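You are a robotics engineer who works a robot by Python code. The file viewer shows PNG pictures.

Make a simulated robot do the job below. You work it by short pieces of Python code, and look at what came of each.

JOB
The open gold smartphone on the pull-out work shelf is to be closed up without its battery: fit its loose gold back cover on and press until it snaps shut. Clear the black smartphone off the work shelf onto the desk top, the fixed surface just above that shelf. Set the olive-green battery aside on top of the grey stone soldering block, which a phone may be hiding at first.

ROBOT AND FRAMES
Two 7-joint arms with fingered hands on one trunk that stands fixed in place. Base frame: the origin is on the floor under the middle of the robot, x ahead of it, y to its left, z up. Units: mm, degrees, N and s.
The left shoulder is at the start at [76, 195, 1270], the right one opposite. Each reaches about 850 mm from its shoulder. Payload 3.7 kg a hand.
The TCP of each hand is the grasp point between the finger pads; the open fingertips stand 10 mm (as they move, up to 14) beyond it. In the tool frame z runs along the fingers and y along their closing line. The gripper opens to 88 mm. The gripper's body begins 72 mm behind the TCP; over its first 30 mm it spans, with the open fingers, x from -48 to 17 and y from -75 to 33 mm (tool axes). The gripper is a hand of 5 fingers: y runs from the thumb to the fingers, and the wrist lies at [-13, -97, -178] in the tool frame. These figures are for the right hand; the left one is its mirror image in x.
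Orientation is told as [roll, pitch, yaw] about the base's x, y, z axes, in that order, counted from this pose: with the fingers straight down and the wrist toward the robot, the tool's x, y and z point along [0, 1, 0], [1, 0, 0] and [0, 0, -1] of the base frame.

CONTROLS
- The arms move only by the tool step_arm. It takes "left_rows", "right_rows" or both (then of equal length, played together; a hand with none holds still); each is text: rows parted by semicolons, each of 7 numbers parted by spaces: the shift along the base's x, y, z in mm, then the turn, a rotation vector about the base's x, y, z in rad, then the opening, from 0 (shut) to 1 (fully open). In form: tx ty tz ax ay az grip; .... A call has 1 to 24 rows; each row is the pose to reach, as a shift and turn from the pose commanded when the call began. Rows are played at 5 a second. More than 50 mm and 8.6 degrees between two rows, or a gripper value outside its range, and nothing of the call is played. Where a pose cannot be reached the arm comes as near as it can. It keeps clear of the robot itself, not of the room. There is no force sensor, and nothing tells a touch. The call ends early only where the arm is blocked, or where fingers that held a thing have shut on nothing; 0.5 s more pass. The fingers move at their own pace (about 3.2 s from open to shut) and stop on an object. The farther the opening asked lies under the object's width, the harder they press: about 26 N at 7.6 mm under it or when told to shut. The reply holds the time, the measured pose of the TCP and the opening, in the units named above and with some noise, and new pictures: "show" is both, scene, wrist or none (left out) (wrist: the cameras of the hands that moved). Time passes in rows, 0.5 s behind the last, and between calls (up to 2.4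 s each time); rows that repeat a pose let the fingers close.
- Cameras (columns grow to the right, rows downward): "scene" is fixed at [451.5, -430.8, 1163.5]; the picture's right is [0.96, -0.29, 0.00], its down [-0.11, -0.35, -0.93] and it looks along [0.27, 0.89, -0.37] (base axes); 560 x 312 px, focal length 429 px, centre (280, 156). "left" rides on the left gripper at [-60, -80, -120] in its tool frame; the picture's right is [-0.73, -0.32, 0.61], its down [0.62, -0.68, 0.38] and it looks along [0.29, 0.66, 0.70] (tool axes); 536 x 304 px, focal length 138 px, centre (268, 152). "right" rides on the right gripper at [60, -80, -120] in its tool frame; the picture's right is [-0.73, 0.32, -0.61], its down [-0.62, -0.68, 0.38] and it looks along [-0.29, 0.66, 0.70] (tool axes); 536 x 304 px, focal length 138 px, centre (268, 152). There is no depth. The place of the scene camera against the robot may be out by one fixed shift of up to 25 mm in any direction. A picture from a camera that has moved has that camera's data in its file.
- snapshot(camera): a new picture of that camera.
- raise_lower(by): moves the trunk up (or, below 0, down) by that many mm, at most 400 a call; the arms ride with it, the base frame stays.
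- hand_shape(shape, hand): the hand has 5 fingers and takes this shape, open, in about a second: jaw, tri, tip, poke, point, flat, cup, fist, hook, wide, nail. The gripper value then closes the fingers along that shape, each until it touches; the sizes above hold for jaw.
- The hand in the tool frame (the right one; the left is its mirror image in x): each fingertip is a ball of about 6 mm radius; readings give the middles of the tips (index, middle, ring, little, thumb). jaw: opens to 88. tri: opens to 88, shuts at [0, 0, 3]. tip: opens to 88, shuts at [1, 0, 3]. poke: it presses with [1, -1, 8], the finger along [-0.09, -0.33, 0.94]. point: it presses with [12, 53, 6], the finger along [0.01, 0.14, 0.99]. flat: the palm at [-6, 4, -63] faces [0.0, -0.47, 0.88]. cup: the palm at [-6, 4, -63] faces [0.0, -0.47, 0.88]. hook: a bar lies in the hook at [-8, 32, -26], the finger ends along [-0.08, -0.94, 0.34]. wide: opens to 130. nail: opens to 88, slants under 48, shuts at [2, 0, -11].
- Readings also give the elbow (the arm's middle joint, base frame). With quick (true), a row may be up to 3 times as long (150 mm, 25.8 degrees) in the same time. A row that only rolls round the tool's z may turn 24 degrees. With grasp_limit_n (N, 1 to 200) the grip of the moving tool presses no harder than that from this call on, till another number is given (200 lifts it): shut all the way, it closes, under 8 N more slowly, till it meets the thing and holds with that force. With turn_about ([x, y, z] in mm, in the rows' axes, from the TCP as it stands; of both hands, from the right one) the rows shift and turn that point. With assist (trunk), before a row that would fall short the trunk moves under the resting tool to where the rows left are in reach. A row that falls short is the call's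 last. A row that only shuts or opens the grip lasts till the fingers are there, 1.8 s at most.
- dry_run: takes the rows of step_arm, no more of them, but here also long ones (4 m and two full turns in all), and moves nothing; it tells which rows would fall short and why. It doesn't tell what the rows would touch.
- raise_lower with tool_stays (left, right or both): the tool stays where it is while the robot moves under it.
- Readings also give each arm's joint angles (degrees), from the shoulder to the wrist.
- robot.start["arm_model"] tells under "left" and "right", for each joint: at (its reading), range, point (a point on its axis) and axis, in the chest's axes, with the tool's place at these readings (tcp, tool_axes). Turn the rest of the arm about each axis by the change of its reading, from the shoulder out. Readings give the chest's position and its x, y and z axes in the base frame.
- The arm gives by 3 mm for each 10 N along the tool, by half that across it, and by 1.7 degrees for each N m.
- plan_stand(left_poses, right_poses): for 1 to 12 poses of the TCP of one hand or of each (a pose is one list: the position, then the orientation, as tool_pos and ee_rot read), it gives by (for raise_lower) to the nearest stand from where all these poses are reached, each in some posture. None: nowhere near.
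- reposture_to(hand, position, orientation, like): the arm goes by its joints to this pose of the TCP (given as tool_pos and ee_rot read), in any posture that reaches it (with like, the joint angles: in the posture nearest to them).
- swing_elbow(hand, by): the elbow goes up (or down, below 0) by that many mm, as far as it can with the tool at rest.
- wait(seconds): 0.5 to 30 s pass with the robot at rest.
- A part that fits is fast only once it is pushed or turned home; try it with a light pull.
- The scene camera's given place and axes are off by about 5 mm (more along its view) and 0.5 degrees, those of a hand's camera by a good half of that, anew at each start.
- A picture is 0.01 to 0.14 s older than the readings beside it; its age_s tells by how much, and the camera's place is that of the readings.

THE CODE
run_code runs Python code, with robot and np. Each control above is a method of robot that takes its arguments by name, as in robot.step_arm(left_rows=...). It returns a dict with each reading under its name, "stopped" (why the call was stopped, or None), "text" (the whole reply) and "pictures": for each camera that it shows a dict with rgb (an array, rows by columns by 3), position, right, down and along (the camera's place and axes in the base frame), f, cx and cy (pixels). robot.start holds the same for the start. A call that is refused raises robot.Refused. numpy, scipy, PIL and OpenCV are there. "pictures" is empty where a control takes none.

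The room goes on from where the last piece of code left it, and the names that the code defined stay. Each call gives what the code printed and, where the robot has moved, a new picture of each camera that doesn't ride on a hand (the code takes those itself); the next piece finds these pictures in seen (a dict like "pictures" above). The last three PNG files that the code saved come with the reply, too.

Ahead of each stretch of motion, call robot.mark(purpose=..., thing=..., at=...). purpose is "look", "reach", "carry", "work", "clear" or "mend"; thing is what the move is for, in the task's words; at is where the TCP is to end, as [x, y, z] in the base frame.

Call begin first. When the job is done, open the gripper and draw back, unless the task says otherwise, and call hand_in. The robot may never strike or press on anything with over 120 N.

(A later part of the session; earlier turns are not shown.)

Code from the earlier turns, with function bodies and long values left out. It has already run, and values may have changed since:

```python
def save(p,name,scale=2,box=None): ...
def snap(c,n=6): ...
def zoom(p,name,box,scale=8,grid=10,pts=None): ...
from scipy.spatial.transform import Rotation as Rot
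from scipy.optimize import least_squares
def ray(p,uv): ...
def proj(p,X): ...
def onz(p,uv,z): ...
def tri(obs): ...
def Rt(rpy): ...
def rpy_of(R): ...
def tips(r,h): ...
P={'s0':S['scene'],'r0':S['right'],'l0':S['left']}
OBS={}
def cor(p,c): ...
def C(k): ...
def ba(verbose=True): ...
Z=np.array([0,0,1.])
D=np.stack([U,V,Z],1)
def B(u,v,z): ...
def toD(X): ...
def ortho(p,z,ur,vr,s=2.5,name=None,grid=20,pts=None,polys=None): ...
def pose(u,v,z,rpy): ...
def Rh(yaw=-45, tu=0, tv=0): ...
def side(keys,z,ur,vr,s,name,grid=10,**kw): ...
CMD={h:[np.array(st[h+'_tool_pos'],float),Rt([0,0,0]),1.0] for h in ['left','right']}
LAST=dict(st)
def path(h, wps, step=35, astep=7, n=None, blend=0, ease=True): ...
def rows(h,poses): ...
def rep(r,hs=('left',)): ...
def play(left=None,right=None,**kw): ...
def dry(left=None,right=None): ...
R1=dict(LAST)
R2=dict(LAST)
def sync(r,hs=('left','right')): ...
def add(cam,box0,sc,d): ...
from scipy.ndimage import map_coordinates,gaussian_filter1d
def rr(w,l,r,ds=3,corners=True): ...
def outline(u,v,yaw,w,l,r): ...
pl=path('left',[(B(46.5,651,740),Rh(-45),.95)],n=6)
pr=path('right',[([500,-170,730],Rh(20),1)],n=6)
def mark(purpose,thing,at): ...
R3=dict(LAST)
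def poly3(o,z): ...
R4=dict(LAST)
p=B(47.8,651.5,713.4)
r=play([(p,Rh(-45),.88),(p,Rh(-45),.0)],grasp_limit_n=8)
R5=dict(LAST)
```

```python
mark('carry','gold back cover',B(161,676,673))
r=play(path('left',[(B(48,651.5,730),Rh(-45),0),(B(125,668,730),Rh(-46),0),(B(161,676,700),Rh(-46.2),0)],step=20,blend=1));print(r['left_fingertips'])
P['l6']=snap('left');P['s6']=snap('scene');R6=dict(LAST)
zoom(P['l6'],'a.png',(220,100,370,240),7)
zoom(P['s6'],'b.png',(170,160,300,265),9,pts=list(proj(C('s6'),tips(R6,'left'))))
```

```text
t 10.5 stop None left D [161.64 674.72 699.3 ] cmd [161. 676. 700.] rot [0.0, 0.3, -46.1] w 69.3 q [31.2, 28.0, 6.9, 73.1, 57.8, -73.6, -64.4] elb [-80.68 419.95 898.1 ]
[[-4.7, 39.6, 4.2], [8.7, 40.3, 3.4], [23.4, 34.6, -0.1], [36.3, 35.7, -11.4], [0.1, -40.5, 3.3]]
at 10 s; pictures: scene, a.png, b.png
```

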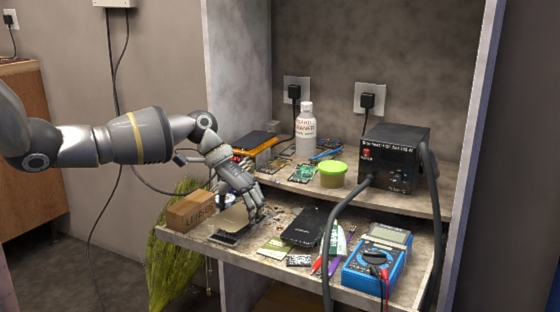

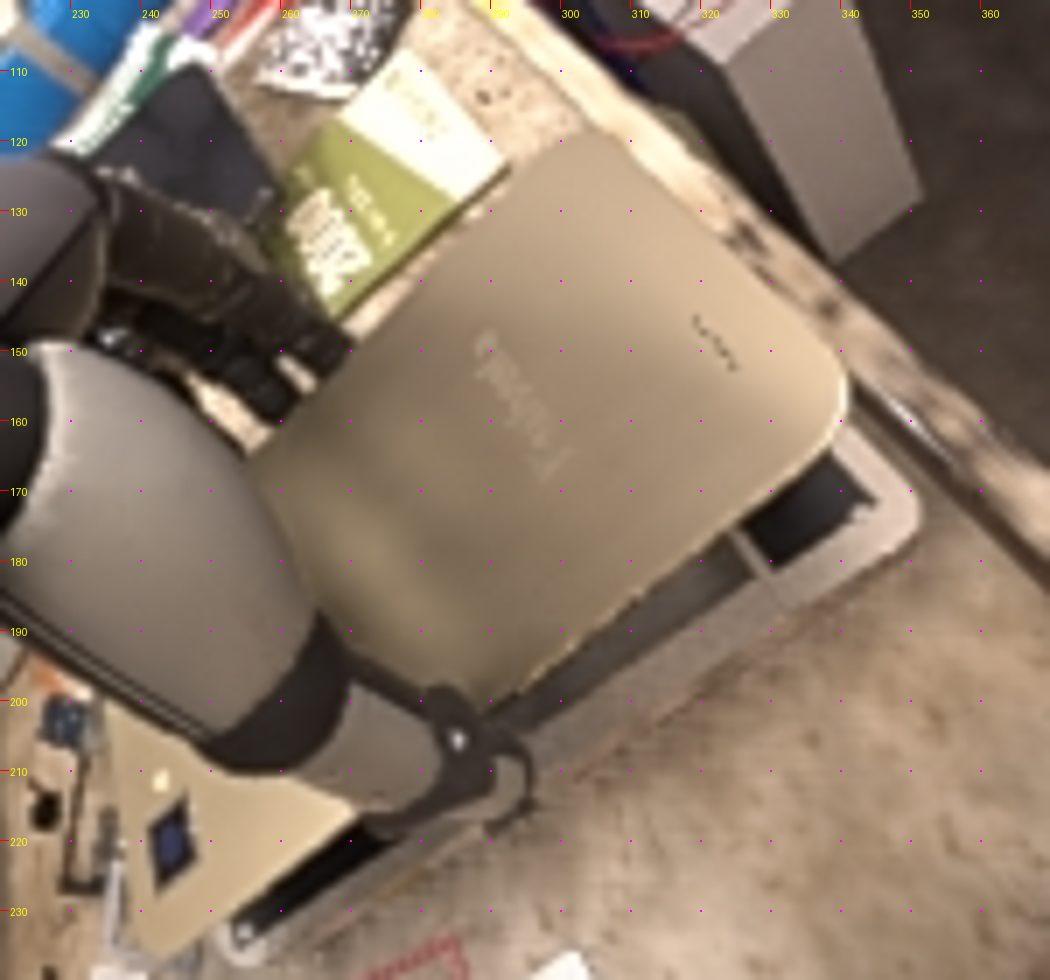

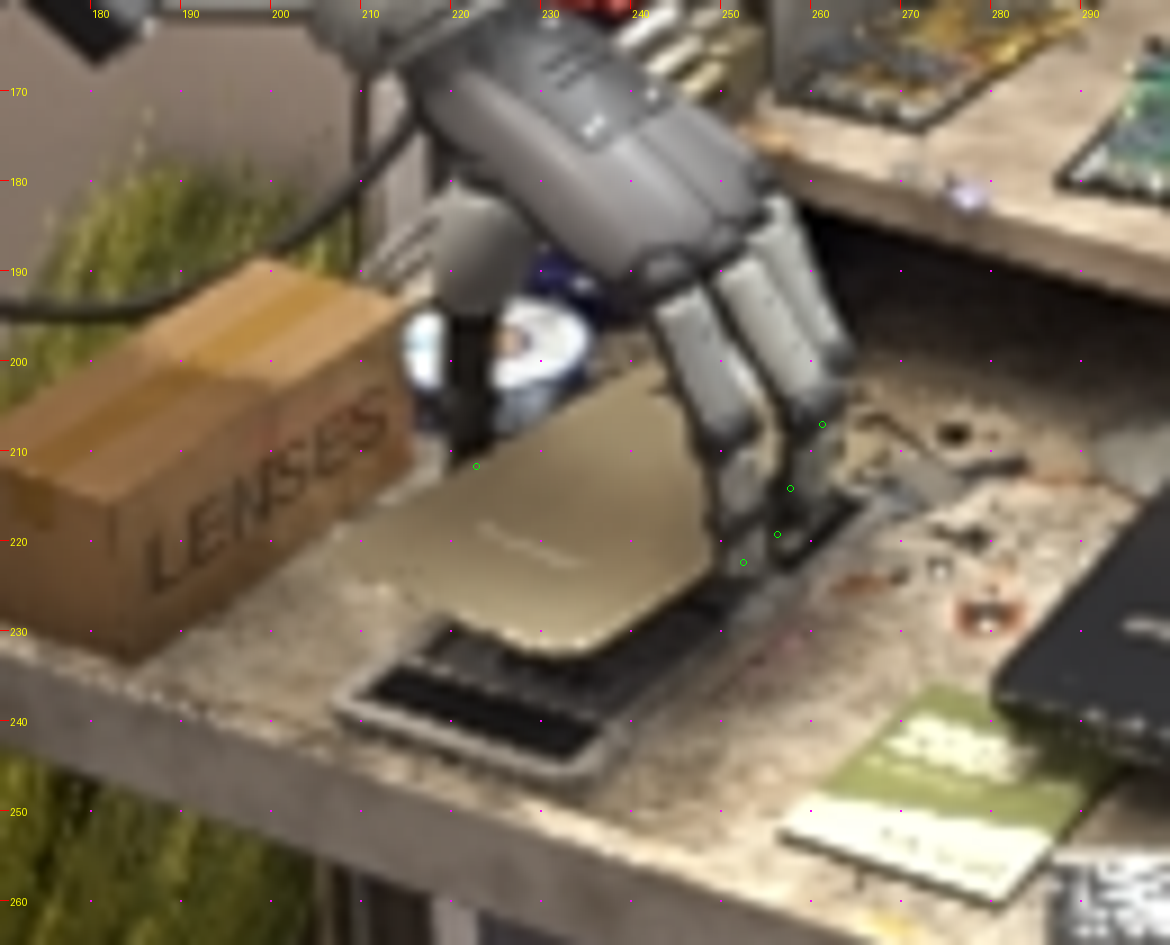

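```python
def rrm(w,l,r,nl=40,nw=18,nc=6):
    p=[];n=[]
    for sx in (-1,1):
        for y in np.linspace(-l/2+r,l/2-r,nl): p.append((sx*w/2,y));n.append((sx,0))
        for x in np.linspace(-w/2+r,w/2-r,nw): p.append((x,sx*l/2));n.append((0,sx))
    for i,(sx,sy) in enumerate([(1,1),(-1,1),(-1,-1),(1,-1)]):
        for a in np.radians(np.linspace(90*i,90*i+90,nc+2)[1:-1]):
            p.append((sx*(w/2-r)+r*np.cos(a),sy*(l/2-r)+r*np.sin(a)));n.append((np.cos(a),np.sin(a)))
    p=np.array(p);n=np.array(n,float)
    return np.c_[p,np.zeros(len(p))],np.c_[n,np.zeros(len(p))]
def place(x,M): return (M@Rot.from_euler('xyz',x[3:6],degrees=True).as_matrix().T+x[:3])@D.T
def edges(p,X,Xn,rng=2.5):
    a=proj(p,X);t=proj(p,X+np.cross(Xn-X,Z)*0.1)-a;t/=np.linalg.norm(t,axis=1)[:,None];n=np.c_[-t[:,1],t[:,0]]
    s=np.arange(-rng-1,rng+1.01,.1);q=a[:,None]+s[None,:,None]*n[:,None]
    g=0
    for ch in range(3):
        v=0
        for k in (-.7,0,.7):
            qq=q+k*t[:,None]-.5
            v=v+map_coordinates(p['rgb'][...,ch],[qq[...,1],qq[...,0]],order=3,mode='nearest')/3
        g=g+gaussian_filter1d(v,4,axis=1,order=1)**2
    g=np.sqrt(g)*10;g=g[:,10:-10];s=s[10:-10]
    i=g.argmax(1);ok=(i>0)&(i<len(s)-1)
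    return a+s[i][:,None]*n,n,g.max(1)*ok
def fit(model,x0,free,views,iters=(3,2,1.2,1),thr=12,prior=None):
    x=np.array(x0,float);free=list(free)
    for rg in iters:
        data=[]
        M,N=model(x)
        for k,sel,wt in views:
            c=C(k);m=sel(M,N);e,n,g=edges(c,place(x,M[m]),place(x,M[m]+N[m]),rg)
            ok=g>thr;data.append((c,np.where(m)[0][ok],e[ok],n[ok],wt))
        def f(y):
            z=x.copy();z[free]=y;X=place(z,model(z)[0])
            r=[((proj(c,X[i])-e)*n).sum(1)*wt for c,i,e,n,wt in data]
            if prior: r.append(prior(z))
            return np.concatenate(r)
        o=least_squares(f,x[free],loss='cauchy',f_scale=.3);x[free]=o.x
    print('fit',x,'n',[len(d[1]) for d in data],'med',np.median(abs(o.fun)).round(2))
    return x,data
cov=lambda x: rrm(x[6],x[7],x[8])
sel3=lambda M,N:(M[:,1]<-8)|((M[:,0]<-12)&(M[:,1]>40))
sel2=lambda M,N:(M[:,1]<35)
allv=lambda M,N:np.ones(len(M),bool)
x0=[46.5,651.5,712.5,0,0,0,71,144,9]
xc,_=fit(cov,x0,[0,1,2,5,6,7,8],[('l2',sel2,.7),('l3',sel3,1),('l4',sel3,1),('s0',allv,1)])
for k in ['l3','l4']: fit(cov,xc,[0,1,5,6,7,8],[(k,sel3,1)])
for k in ['l3','l4','l5']: fit(cov,xc,range(6),[(k,sel3,1)])
fit(cov,xc,[0,1,5,6,7],[('s0',allv,1)])
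x6=xc.copy();x6[:6]=[162,676,699,0,0,0]
sel6=lambda M,N:(M[:,1]<-16)|((M[:,0]<-5)&(M[:,1]>25))
sels=lambda M,N:(M[:,1]<-20)|((M[:,0]<-30)&(M[:,1]>15)&(M[:,1]<55))
x6a,_=fit(cov,x6,range(6),[('l6',sel6,1)],iters=(5,4,3,2,1.2,1),thr=8)
x6b,d=fit(cov,x6a,range(6),[('l6',sel6,1),('s6',sels,1)],thr=8)
zoom(P['l6'],'a.png',(220,100,370,240),7,pts=proj(C('l6'),place(x6a,cov(x6a)[0])))
zoom(P['s6'],'b.png',(170,160,300,265),9,pts=proj(C('s6'),place(x6a,cov(x6a)[0])))
side(['l4','l6'],670.5,(105,225),(585,775),4.4,'c.png',polys=[outline(160.7,677,0,71,144,9)])
```

```text
fit [ 46.04 651.75 713.85   0.     0.    -0.19  70.87 143.73  10.81] n [92, 81, 81, 97] med 0.22
fit [ 46.3  651.84 713.85   0.     0.    -0.22  69.97 144.22  10.47] n [80] med 0.08
fit [ 46.79 651.91 713.85   0.     0.    -0.17  72.28 143.5   10.  ] n [71] med 0.09
fit [ 46.66 651.52 713.64   0.64   0.79  -0.    70.87 143.73  10.81] n [81] med 0.07
fit [ 46.57 651.83 713.85   1.8   -2.49   0.37  70.87 143.73  10.81] n [72] med 0.09
fit [ 47.72 651.24 713.35   1.71   0.72   2.25  70.87 143.73  10.81] n [79] med 0.09
fit [ 49.07 648.59 713.85   0.     0.     0.21  78.34 146.19  10.81] n [127] med 0.09
fit [160.08 675.98 704.64  -6.36   1.86  -0.33  70.87 143.73  10.81] n [77] med 0.22
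fit [161.25 675.78 702.66  -3.83   0.93   0.92  70.87 143.73  10.81] n [76, 42] med 0.31
at 10 s; pictures: a.png, b.png, c.png
```

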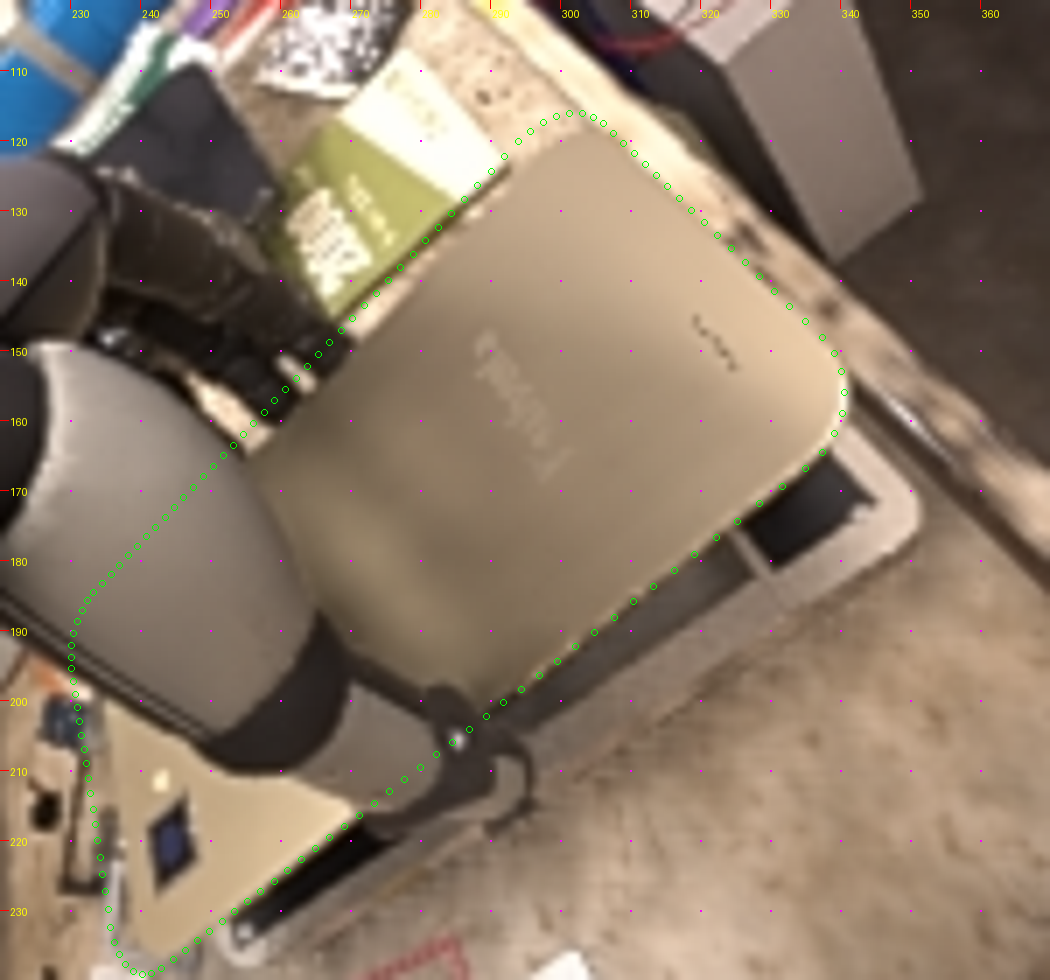

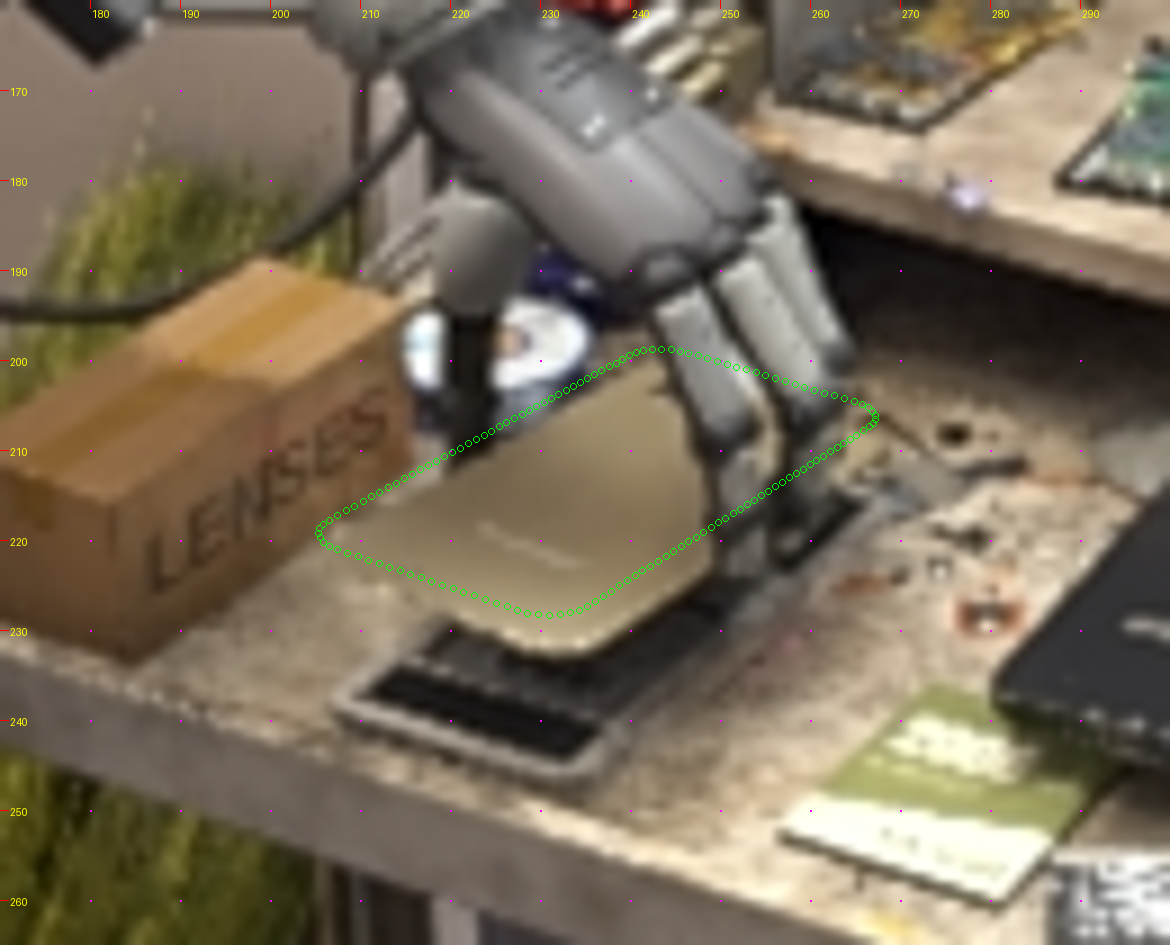

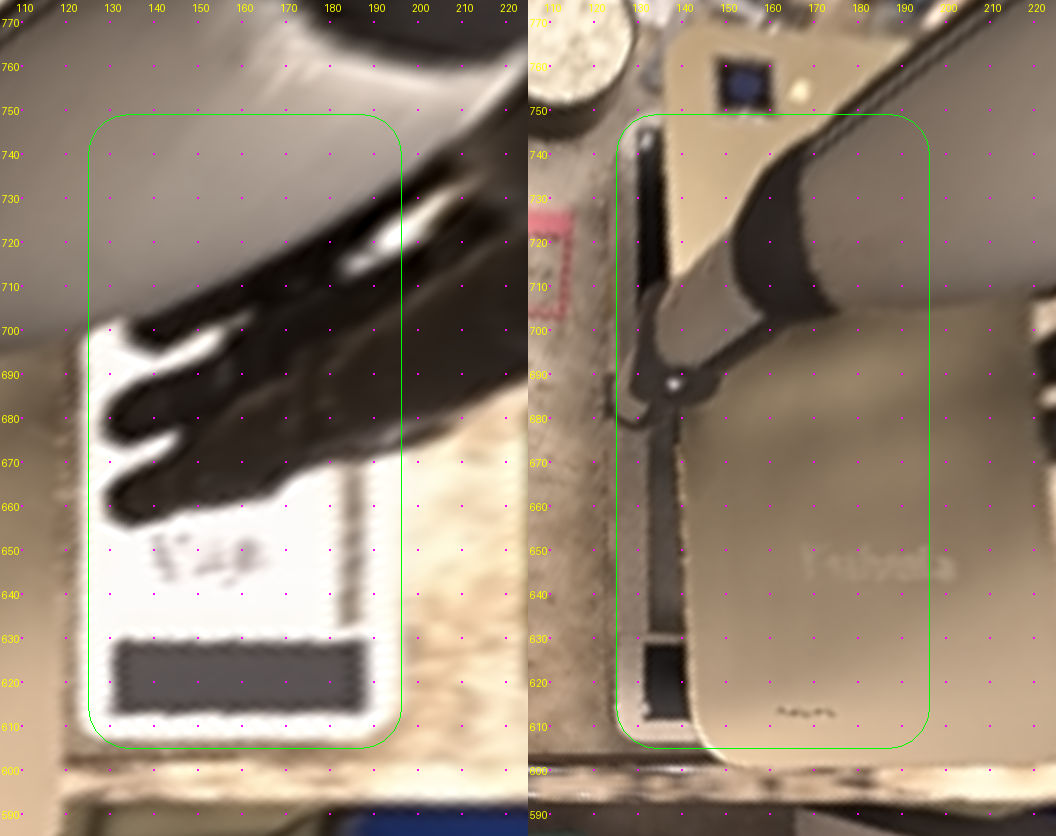

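```python
def tomodel(x,X): return (toD(X)-x[:3])@Rot.from_euler('xyz',x[3:6],degrees=True).as_matrix()
xc=np.array([46.4,651.8,713.5,0,0,-.15,70.6,143.8,10.5])
z7=lambda x,y:np.array([220+x/7,100+y/7])
m_cam=tomodel(xc,onz(C('l4'),z7(160,844),714));m_spk=tomodel(xc,onz(C('l4'),z7(753,380),713.5));m_logo=np.array([0,-36,0.])
print(m_cam,m_spk,tomodel(xc,onz(C('s0'),OBS['logo']['s0'],713.5)))
def manfit(x0,ptobs,edobs):
    def f(y):
        x=np.r_[y,x0[6:]];r=[]
        for k,m,uv,w in ptobs: r+=list((proj(C(k),place(x,m[None]))[0]-uv)*w)
        for k,e,uvs,w in edobs:
            w2,l2=x[6]/2,x[7]/2
            ends={'R':[(w2,-l2),(w2,l2)],'L':[(-w2,-l2),(-w2,l2)],'N':[(-w2,-l2),(w2,-l2)],'F':[(-w2,l2),(w2,l2)]}[e]
            a,b=proj(C(k),place(x,np.c_[ends,[0,0]]));t=(b-a)/np.linalg.norm(b-a)
            r+=[w*((uv-a)@[-t[1],t[0]]) for uv in uvs]
        return np.array(r)
    o=least_squares(f,x0[:6]);print(o.x,o.fun,np.sqrt(np.diag(np.linalg.inv(o.jac.T@o.jac)))*.3);return np.r_[o.x,x0[6:]]
x6=xc.copy();x6[:6]=[162,676,699,0,0,0]
dl=np.array(OBS['logo']['s0'])-proj(C('s0'),place(xc,m_logo[None]))[0]
x6m=manfit(x6,[('l6',m_cam,z7(171,845),1.5),('l6',m_spk,z7(715.5,344),1.5),('s6',m_logo,np.array([228.9,220.6])-dl,1.5)],
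 [('l6','R',[z7(250,457),z7(352,352),z7(480,222),z7(540,158)],1),('l6','N',[z7(660,170),z7(800,312)],1),('l6','L',[z7(800,482),z7(550,672),z7(330,835),z7(200,925)],1)])
x6a,_=fit(cov,x6m,range(6),[('l6',sel6,1)],iters=(1.2,1),thr=6)
zoom(P['l6'],'a.png',(220,100,370,240),7,pts=proj(C('l6'),place(x6m,cov(x6a)[0])))
zoom(P['s6'],'b.png',(170,160,300,265),9,pts=proj(C('s6'),place(x6m,cov(x6a)[0])))
strip=lambda x: rrm(x[6],x[7],1.5,6,24,1)
for k in ['l1','l2','l3','l4','l5','r0','s0','s6']: fit(strip,[160.5,620,670.3,0,0,0,58,16],[0,1,5,6,7],[(k,allv,1)],iters=(2,1))
fit(strip,[160.5,620,670.3,0,0,0,58,16],[0,1,2,5,6,7],[(k,allv,1) for k in ['l1','l2','l3','l4','l5','r0','s0','s6']],iters=(2,1))
q=C('l6');q['rgb']=255*(q['rgb']/255)**.7
ortho(q,670.5,(110,160),(595,760),6,'c.png',grid=5)
```

```text
[-20.2   58.29   0.5 ] [-15.38 -62.1    0.  ] [  1.4  -37.43   0.  ]
[161.54 674.93 699.74  -7.17   4.69  -1.6 ] [-0.06 -0.07  0.51  0.86 -1.09  0.37  0.04 -0.07 -0.38 -0.22  0.08  0.13 -0.82 -0.8  -0.31  0.7 ] [0.16 0.12 0.24 0.28 0.32 0.19]
fit [161.87 675.5  698.94  -6.27   3.36  -0.46  70.6  143.8   10.5 ] n [77] med 0.18
fit [160.73 619.57 670.3    0.     0.     0.16  57.23  15.88] n [64] med 0.01
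fit [159.72 620.38 670.3    0.     0.    -0.11  57.52  16.18] n [64] med 0.08
fit [160.75 620.69 670.3    0.     0.    -0.18  57.23  16.57] n [64] med 0.08
fit [159.71 621.05 670.3    0.     0.     0.01  57.69  16.66] n [64] med 0.09
fit [160.35 620.52 670.3    0.     0.    -0.06  57.9   16.65] n [64] med 0.05
fit [160.78 619.68 670.3    0.     0.    -0.28  58.33  16.28] n [64] med 0.1
fit [160.89 619.46 670.3    0.     0.     0.4   58.4   16.5 ] n [63] med 0.04
fit [160.69 619.23 670.3    0.     0.     0.09  58.61  16.17] n [63] med 0.08
fit [160.69 620.57 669.53   0.     0.    -0.02  58.07  16.48] n [64, 64, 64, 64, 64, 64, 63, 62] med 0.12
at 10 s; pictures: a.png, b.png, c.png
```

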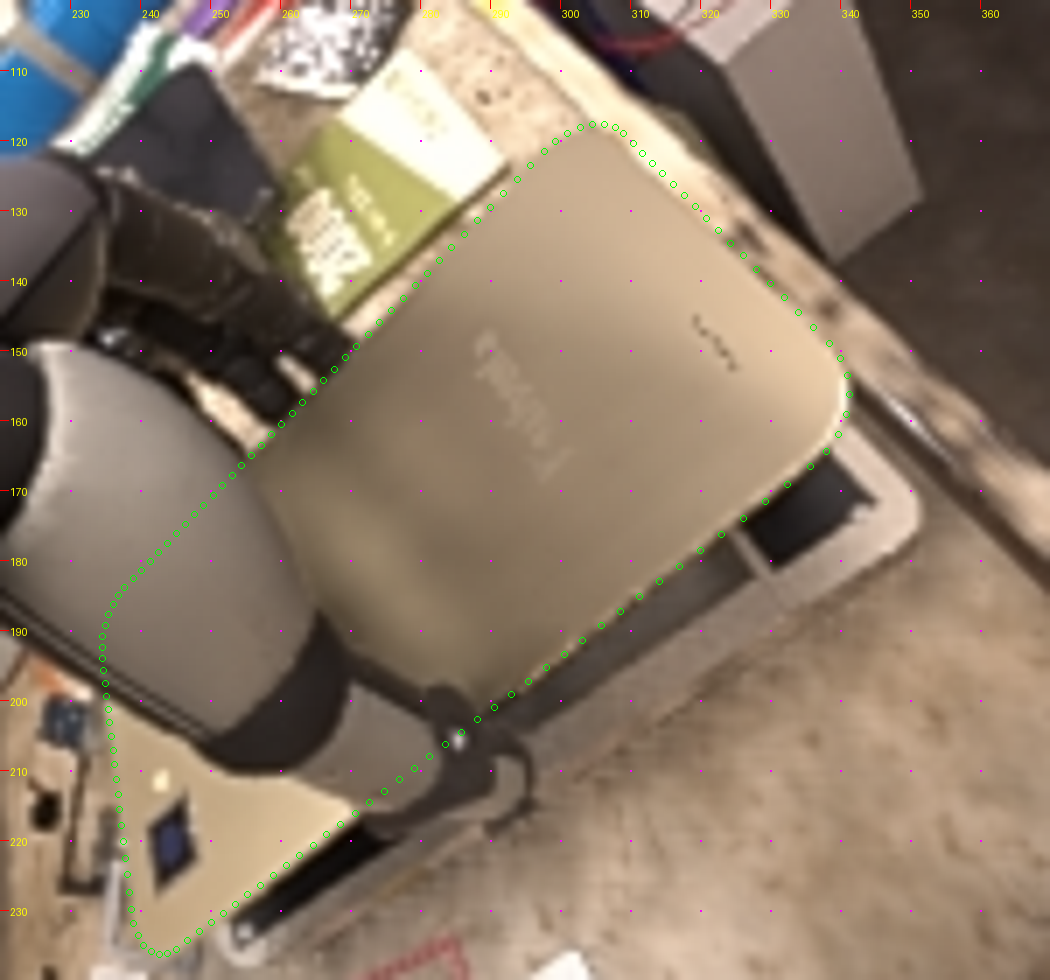

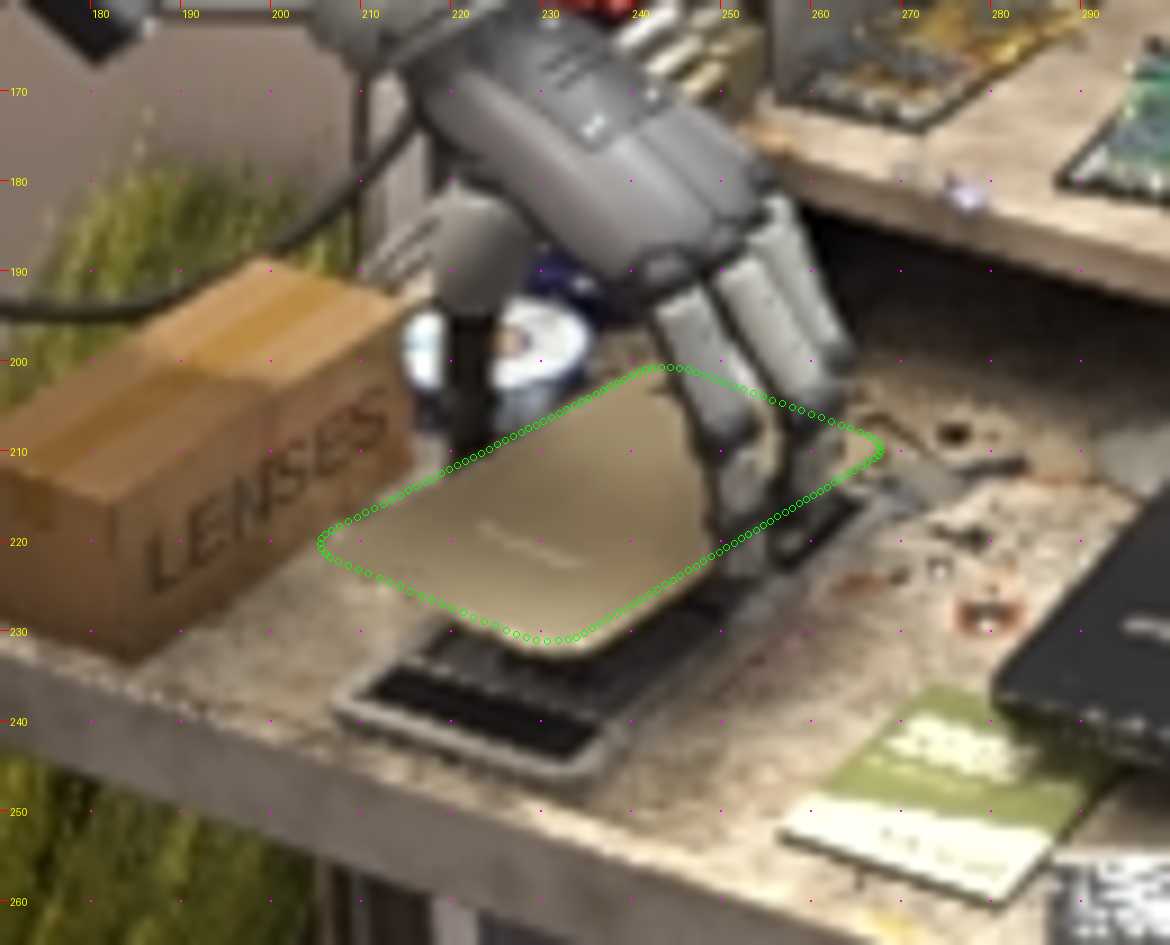

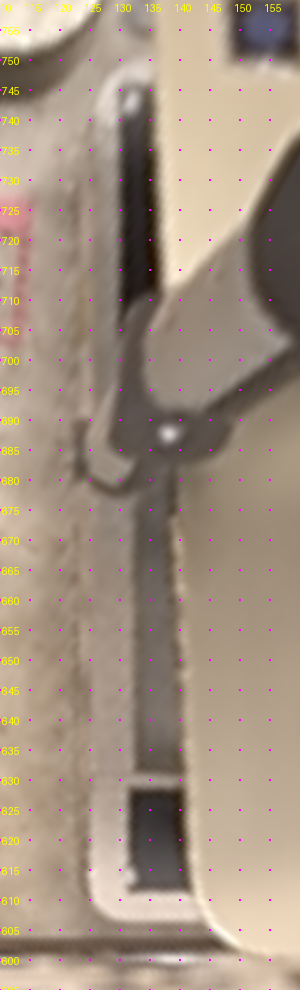

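```python
def Rm(x): return D@Rot.from_euler('xyz',x[3:6],degrees=True).as_matrix()@D.T
def retarget(xcur,xt):
    dR=Rm(xt)@Rm(xcur).T
    return B(*xt[:3])+dR@(CMD['left'][0]-B(*xcur[:3])),dR@CMD['left'][1]
xcur=np.array([161.7,675.3,699.1,-6.4,3.5,-0.7])
p,R=retarget(xcur,np.array([160.6,677.5,680,0,0,0]))
r=play(path('left',[(p,R,0)],n=4));print(r['left_fingertips'])
P['l7']=snap('left');P['s7']=snap('scene');R7=dict(LAST);print(toD(tips(R7,'left')))
x7=xc.copy();x7[:6]=[160.6,677.5,680,0,0,0]
x7a,_=fit(cov,x7,range(6),[('l7',sel6,1)],iters=(1.5,1.2,1),thr=6)
zoom(P['l7'],'a.png',(220,100,370,240),7)
zoom(P['l7'],'c.png',(220,100,370,240),7,pts=proj(C('l7'),place(x7a,cov(x7a)[0])))
zoom(P['s7'],'b.png',(170,160,300,265),9,pts=proj(C('s7'),place(x7a,cov(x7a)[0]))[::2])
```

```text
t 11.6 stop None left D [159.88 677.9  681.4 ] cmd [159.84 678.09 680.93] rot [6.4, -3.2, -45.8] w 68.2 q [27.5, 26.2, 8.9, 73.4, 58.8, -65.5, -71.2] elb [-85.28 400.51 888.4 ]
[[-5.2, 38.5, 3.2], [9.2, 39.2, 3.3], [23.4, 34.6, -0.1], [36.3, 35.7, -11.4], [-1.9, -41.8, 2.8]]
[[198.46 672.55 679.8 ]
 [199.27 686.86 681.34]
 [194.59 700.66 686.03]
 [195.15 712.22 698.74]
 [118.29 676.91 676.08]]
fit [157.79 676.31 683.25  -1.92   1.9    0.98  70.6  143.8   10.5 ] n [70] med 0.21
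at 18 s; pictures: scene, a.png, c.png, b.png
```

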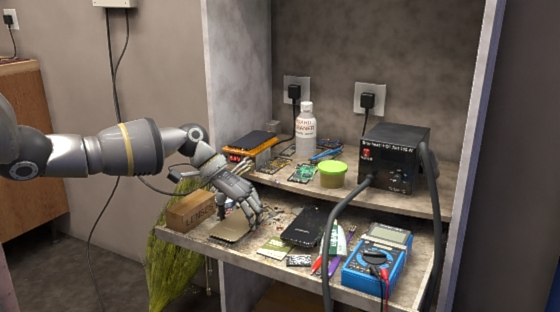

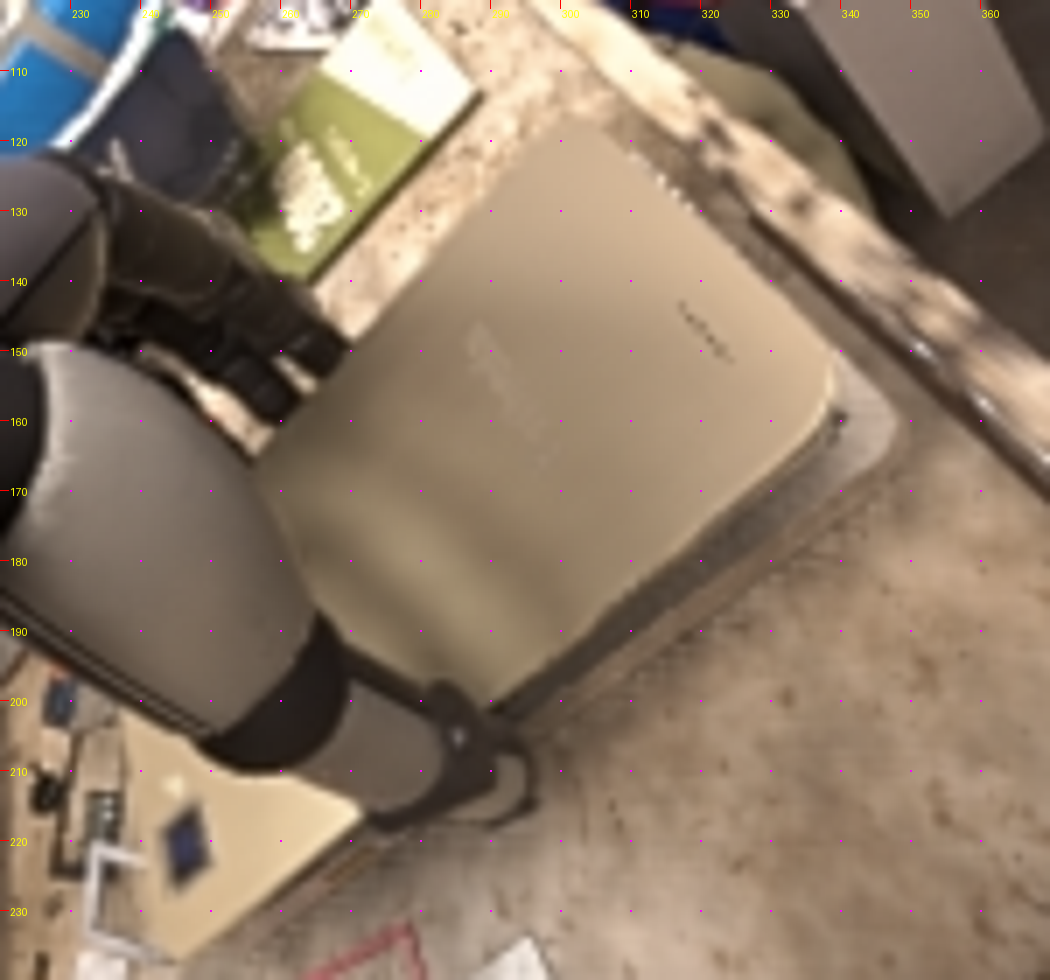

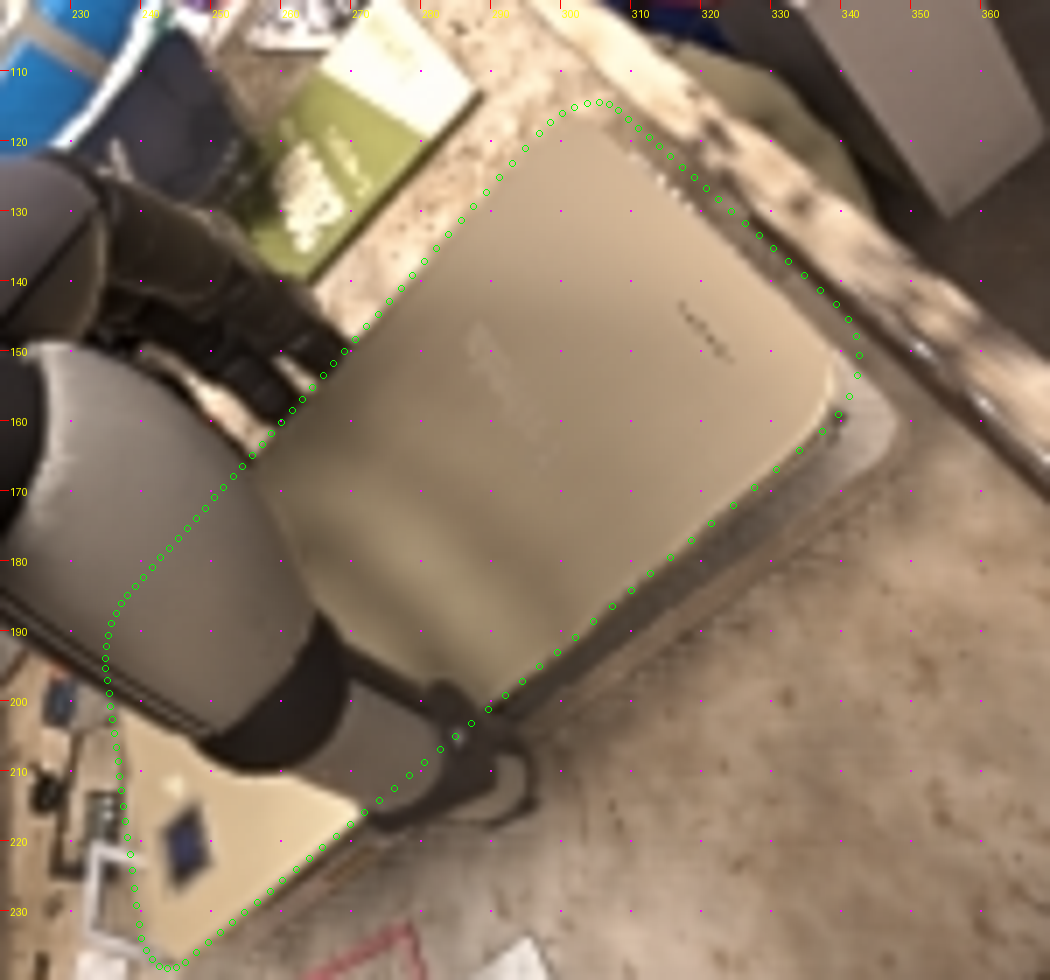

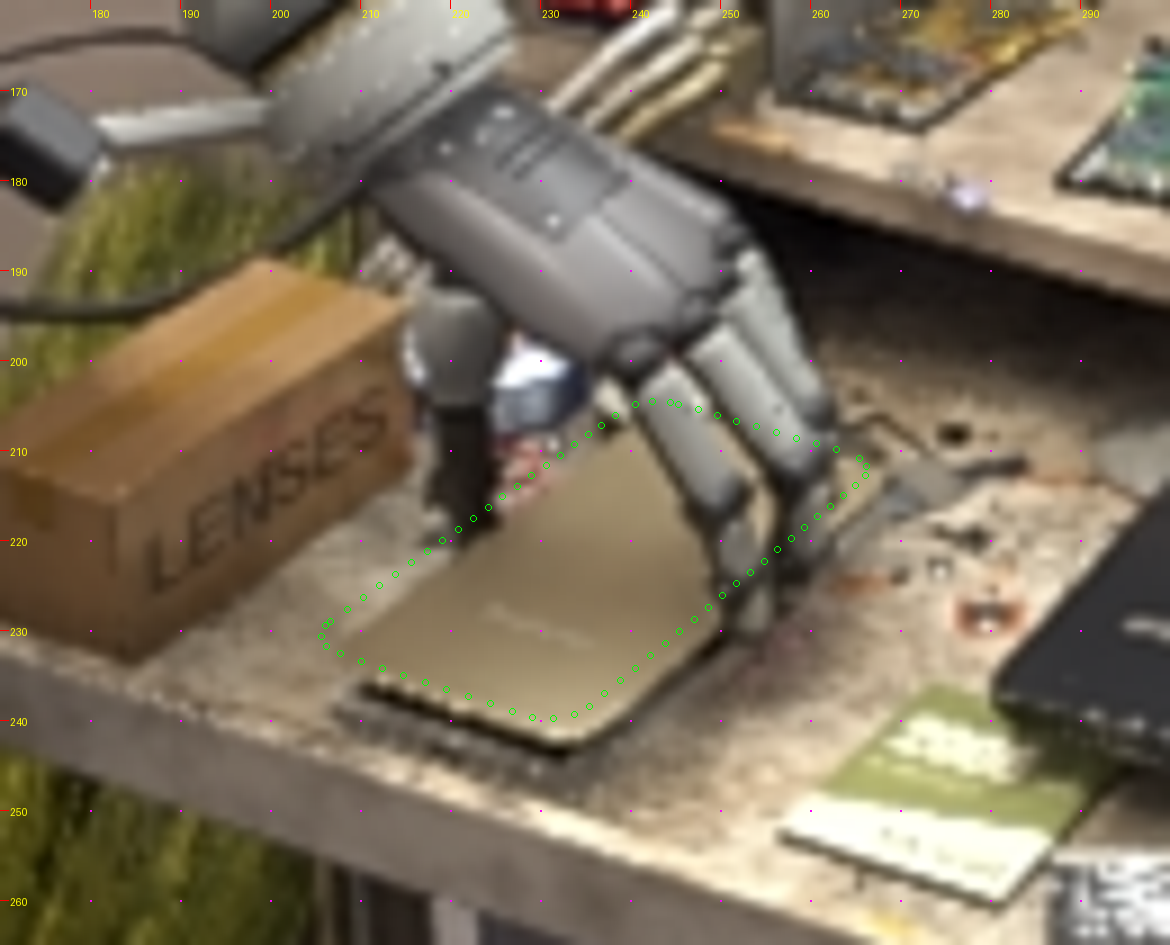

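```python
P['l8']=snap('left',2);P['s8']=snap('scene',2)
zoom(P['l8'],'a.png',(220,100,370,240),7)
zoom(P['s8'],'b.png',(190,190,280,260),13)
x7m=manfit(x7,[('l7',m_cam,z7(186,846),1.5),('l7',m_spk,z7(706,333),1.5),('s7',m_logo,np.array([170+535/9,160+623/9])-dl,1.5)],
 [('l7','R',[z7(254,458),z7(352,343),z7(480,195),z7(530,138)],1),('l7','N',[z7(660,178),z7(800,316)],1),('l7','L',[z7(790,447),z7(560,650),z7(330,843),z7(215,938)],1),('l7','F',[z7(118,710),z7(124,790)],1)])
```

```text
[160.05 679.29 680.17  -2.74   0.21   0.66] [-0.08  0.61 -0.42 -0.06  0.38  0.07 -0.39 -0.08  0.12  0.13 -0.03 -0.53  0.81 -0.34 -0.39 -0.25  0.11 -0.82] [0.18 0.13 0.23 0.2  0.31 0.16]
at 22 s; pictures: a.png, b.png
```

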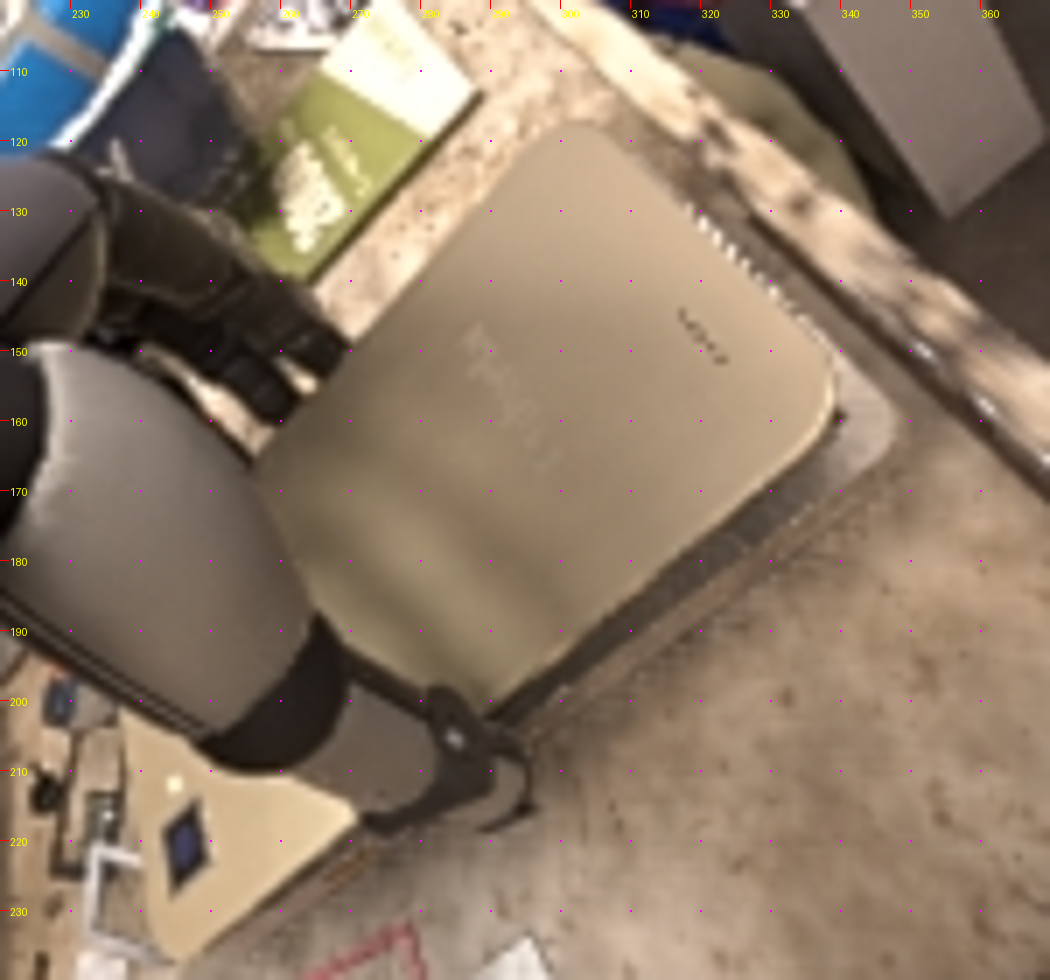

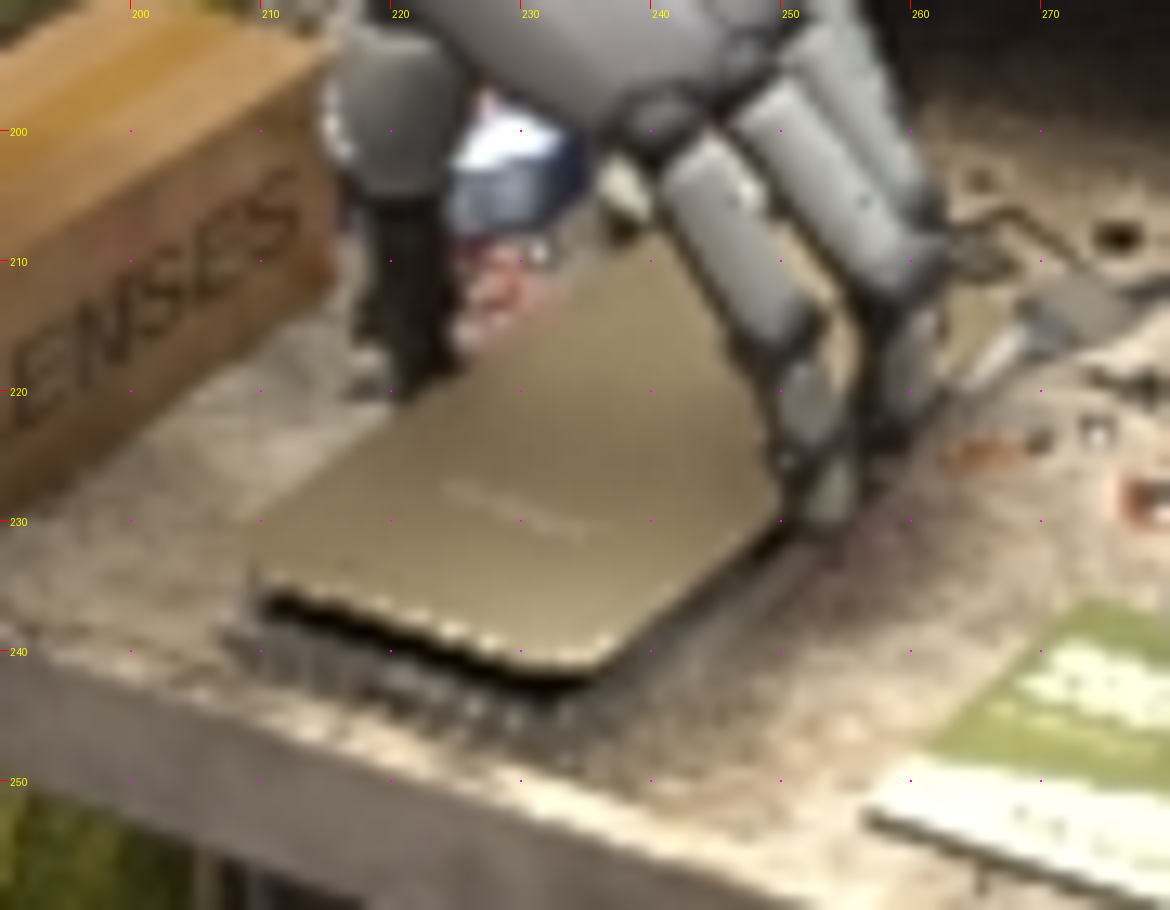

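```python
x8m=manfit(x7,[('l8',m_cam,z7(185,848),1.5),('l8',m_spk,z7(704,338),1.5),('s8',m_logo,np.array([190+515/13,190+511/13])-dl,1.5)],
 [('l8','R',[z7(254,459),z7(352,343),z7(480,195),z7(530,140)],1),('l8','N',[z7(660,181),z7(800,321)],1),('l8','L',[z7(790,452),z7(560,657),z7(330,843),z7(215,936)],1),('l8','F',[z7(119,710),z7(127,790)],1)])
x8a,_=fit(cov,x8m,range(6),[('l8',sel6,1)],iters=(1,.8),thr=6)
xcur=(x8m+x8a)/2 if np.abs(x8m-x8a).max()<2 else x8m
p,R=retarget(xcur,np.array([160.6,677.5,673,0,0,0]))
r=play(path('left',[(p+Z*4,R,0),(p,R,0)],n=3),show='wrist');print(r['left_fingertips'])
P['l9']=snap('left',2);P['s9']=snap('scene',2);R9=dict(LAST);print(toD(tips(R9,'left')))
zoom(P['l9'],'a.png',(220,100,370,240),7)
zoom(P['s9'],'b.png',(190,190,280,260),13)
side(['l9','s9','s0'],672,(105,225),(585,775),4.4,'c.png',polys=[outline(160.6,677.5,0,70.6,143.8,10.5)])
```

```text
[159.95 679.76 679.89  -2.89   0.02   0.42] [ 0.16  0.32 -0.24 -0.09  0.17 -0.14 -0.4   0.04  0.27  0.1   0.12 -0.33  0.77 -0.77 -0.23  0.04  0.22 -0.44] [0.18 0.13 0.23 0.2  0.31 0.16]
fit [159.46 679.17 680.16  -2.63   0.13   0.4   70.6  143.8   10.5 ] n [75] med 0.09
t 24.0 stop None left D [160.44 674.79 674.6 ] cmd [160.72 676.09 673.84] rot [9.2, -3.5, -46.6] w 69.5 q [26.0, 25.6, 8.8, 74.7, 58.1, -62.9, -72.8] elb [-92.28 391.81 884.4 ]
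[[-5.2, 38.5, 3.2], [9.3, 40.3, 3.2], [22.4, 33.9, 1.5], [36.3, 35.7, -11.4], [0.1, -41.0, 2.9]]
[[198.97 669.09 672.97]
 [201.02 683.35 675.39]
 [194.76 696.19 678.77]
 [195.97 707.82 693.8 ]
 [119.72 676.49 669.26]]
at 24 s; pictures: scene, a.png, b.png, c.png
```

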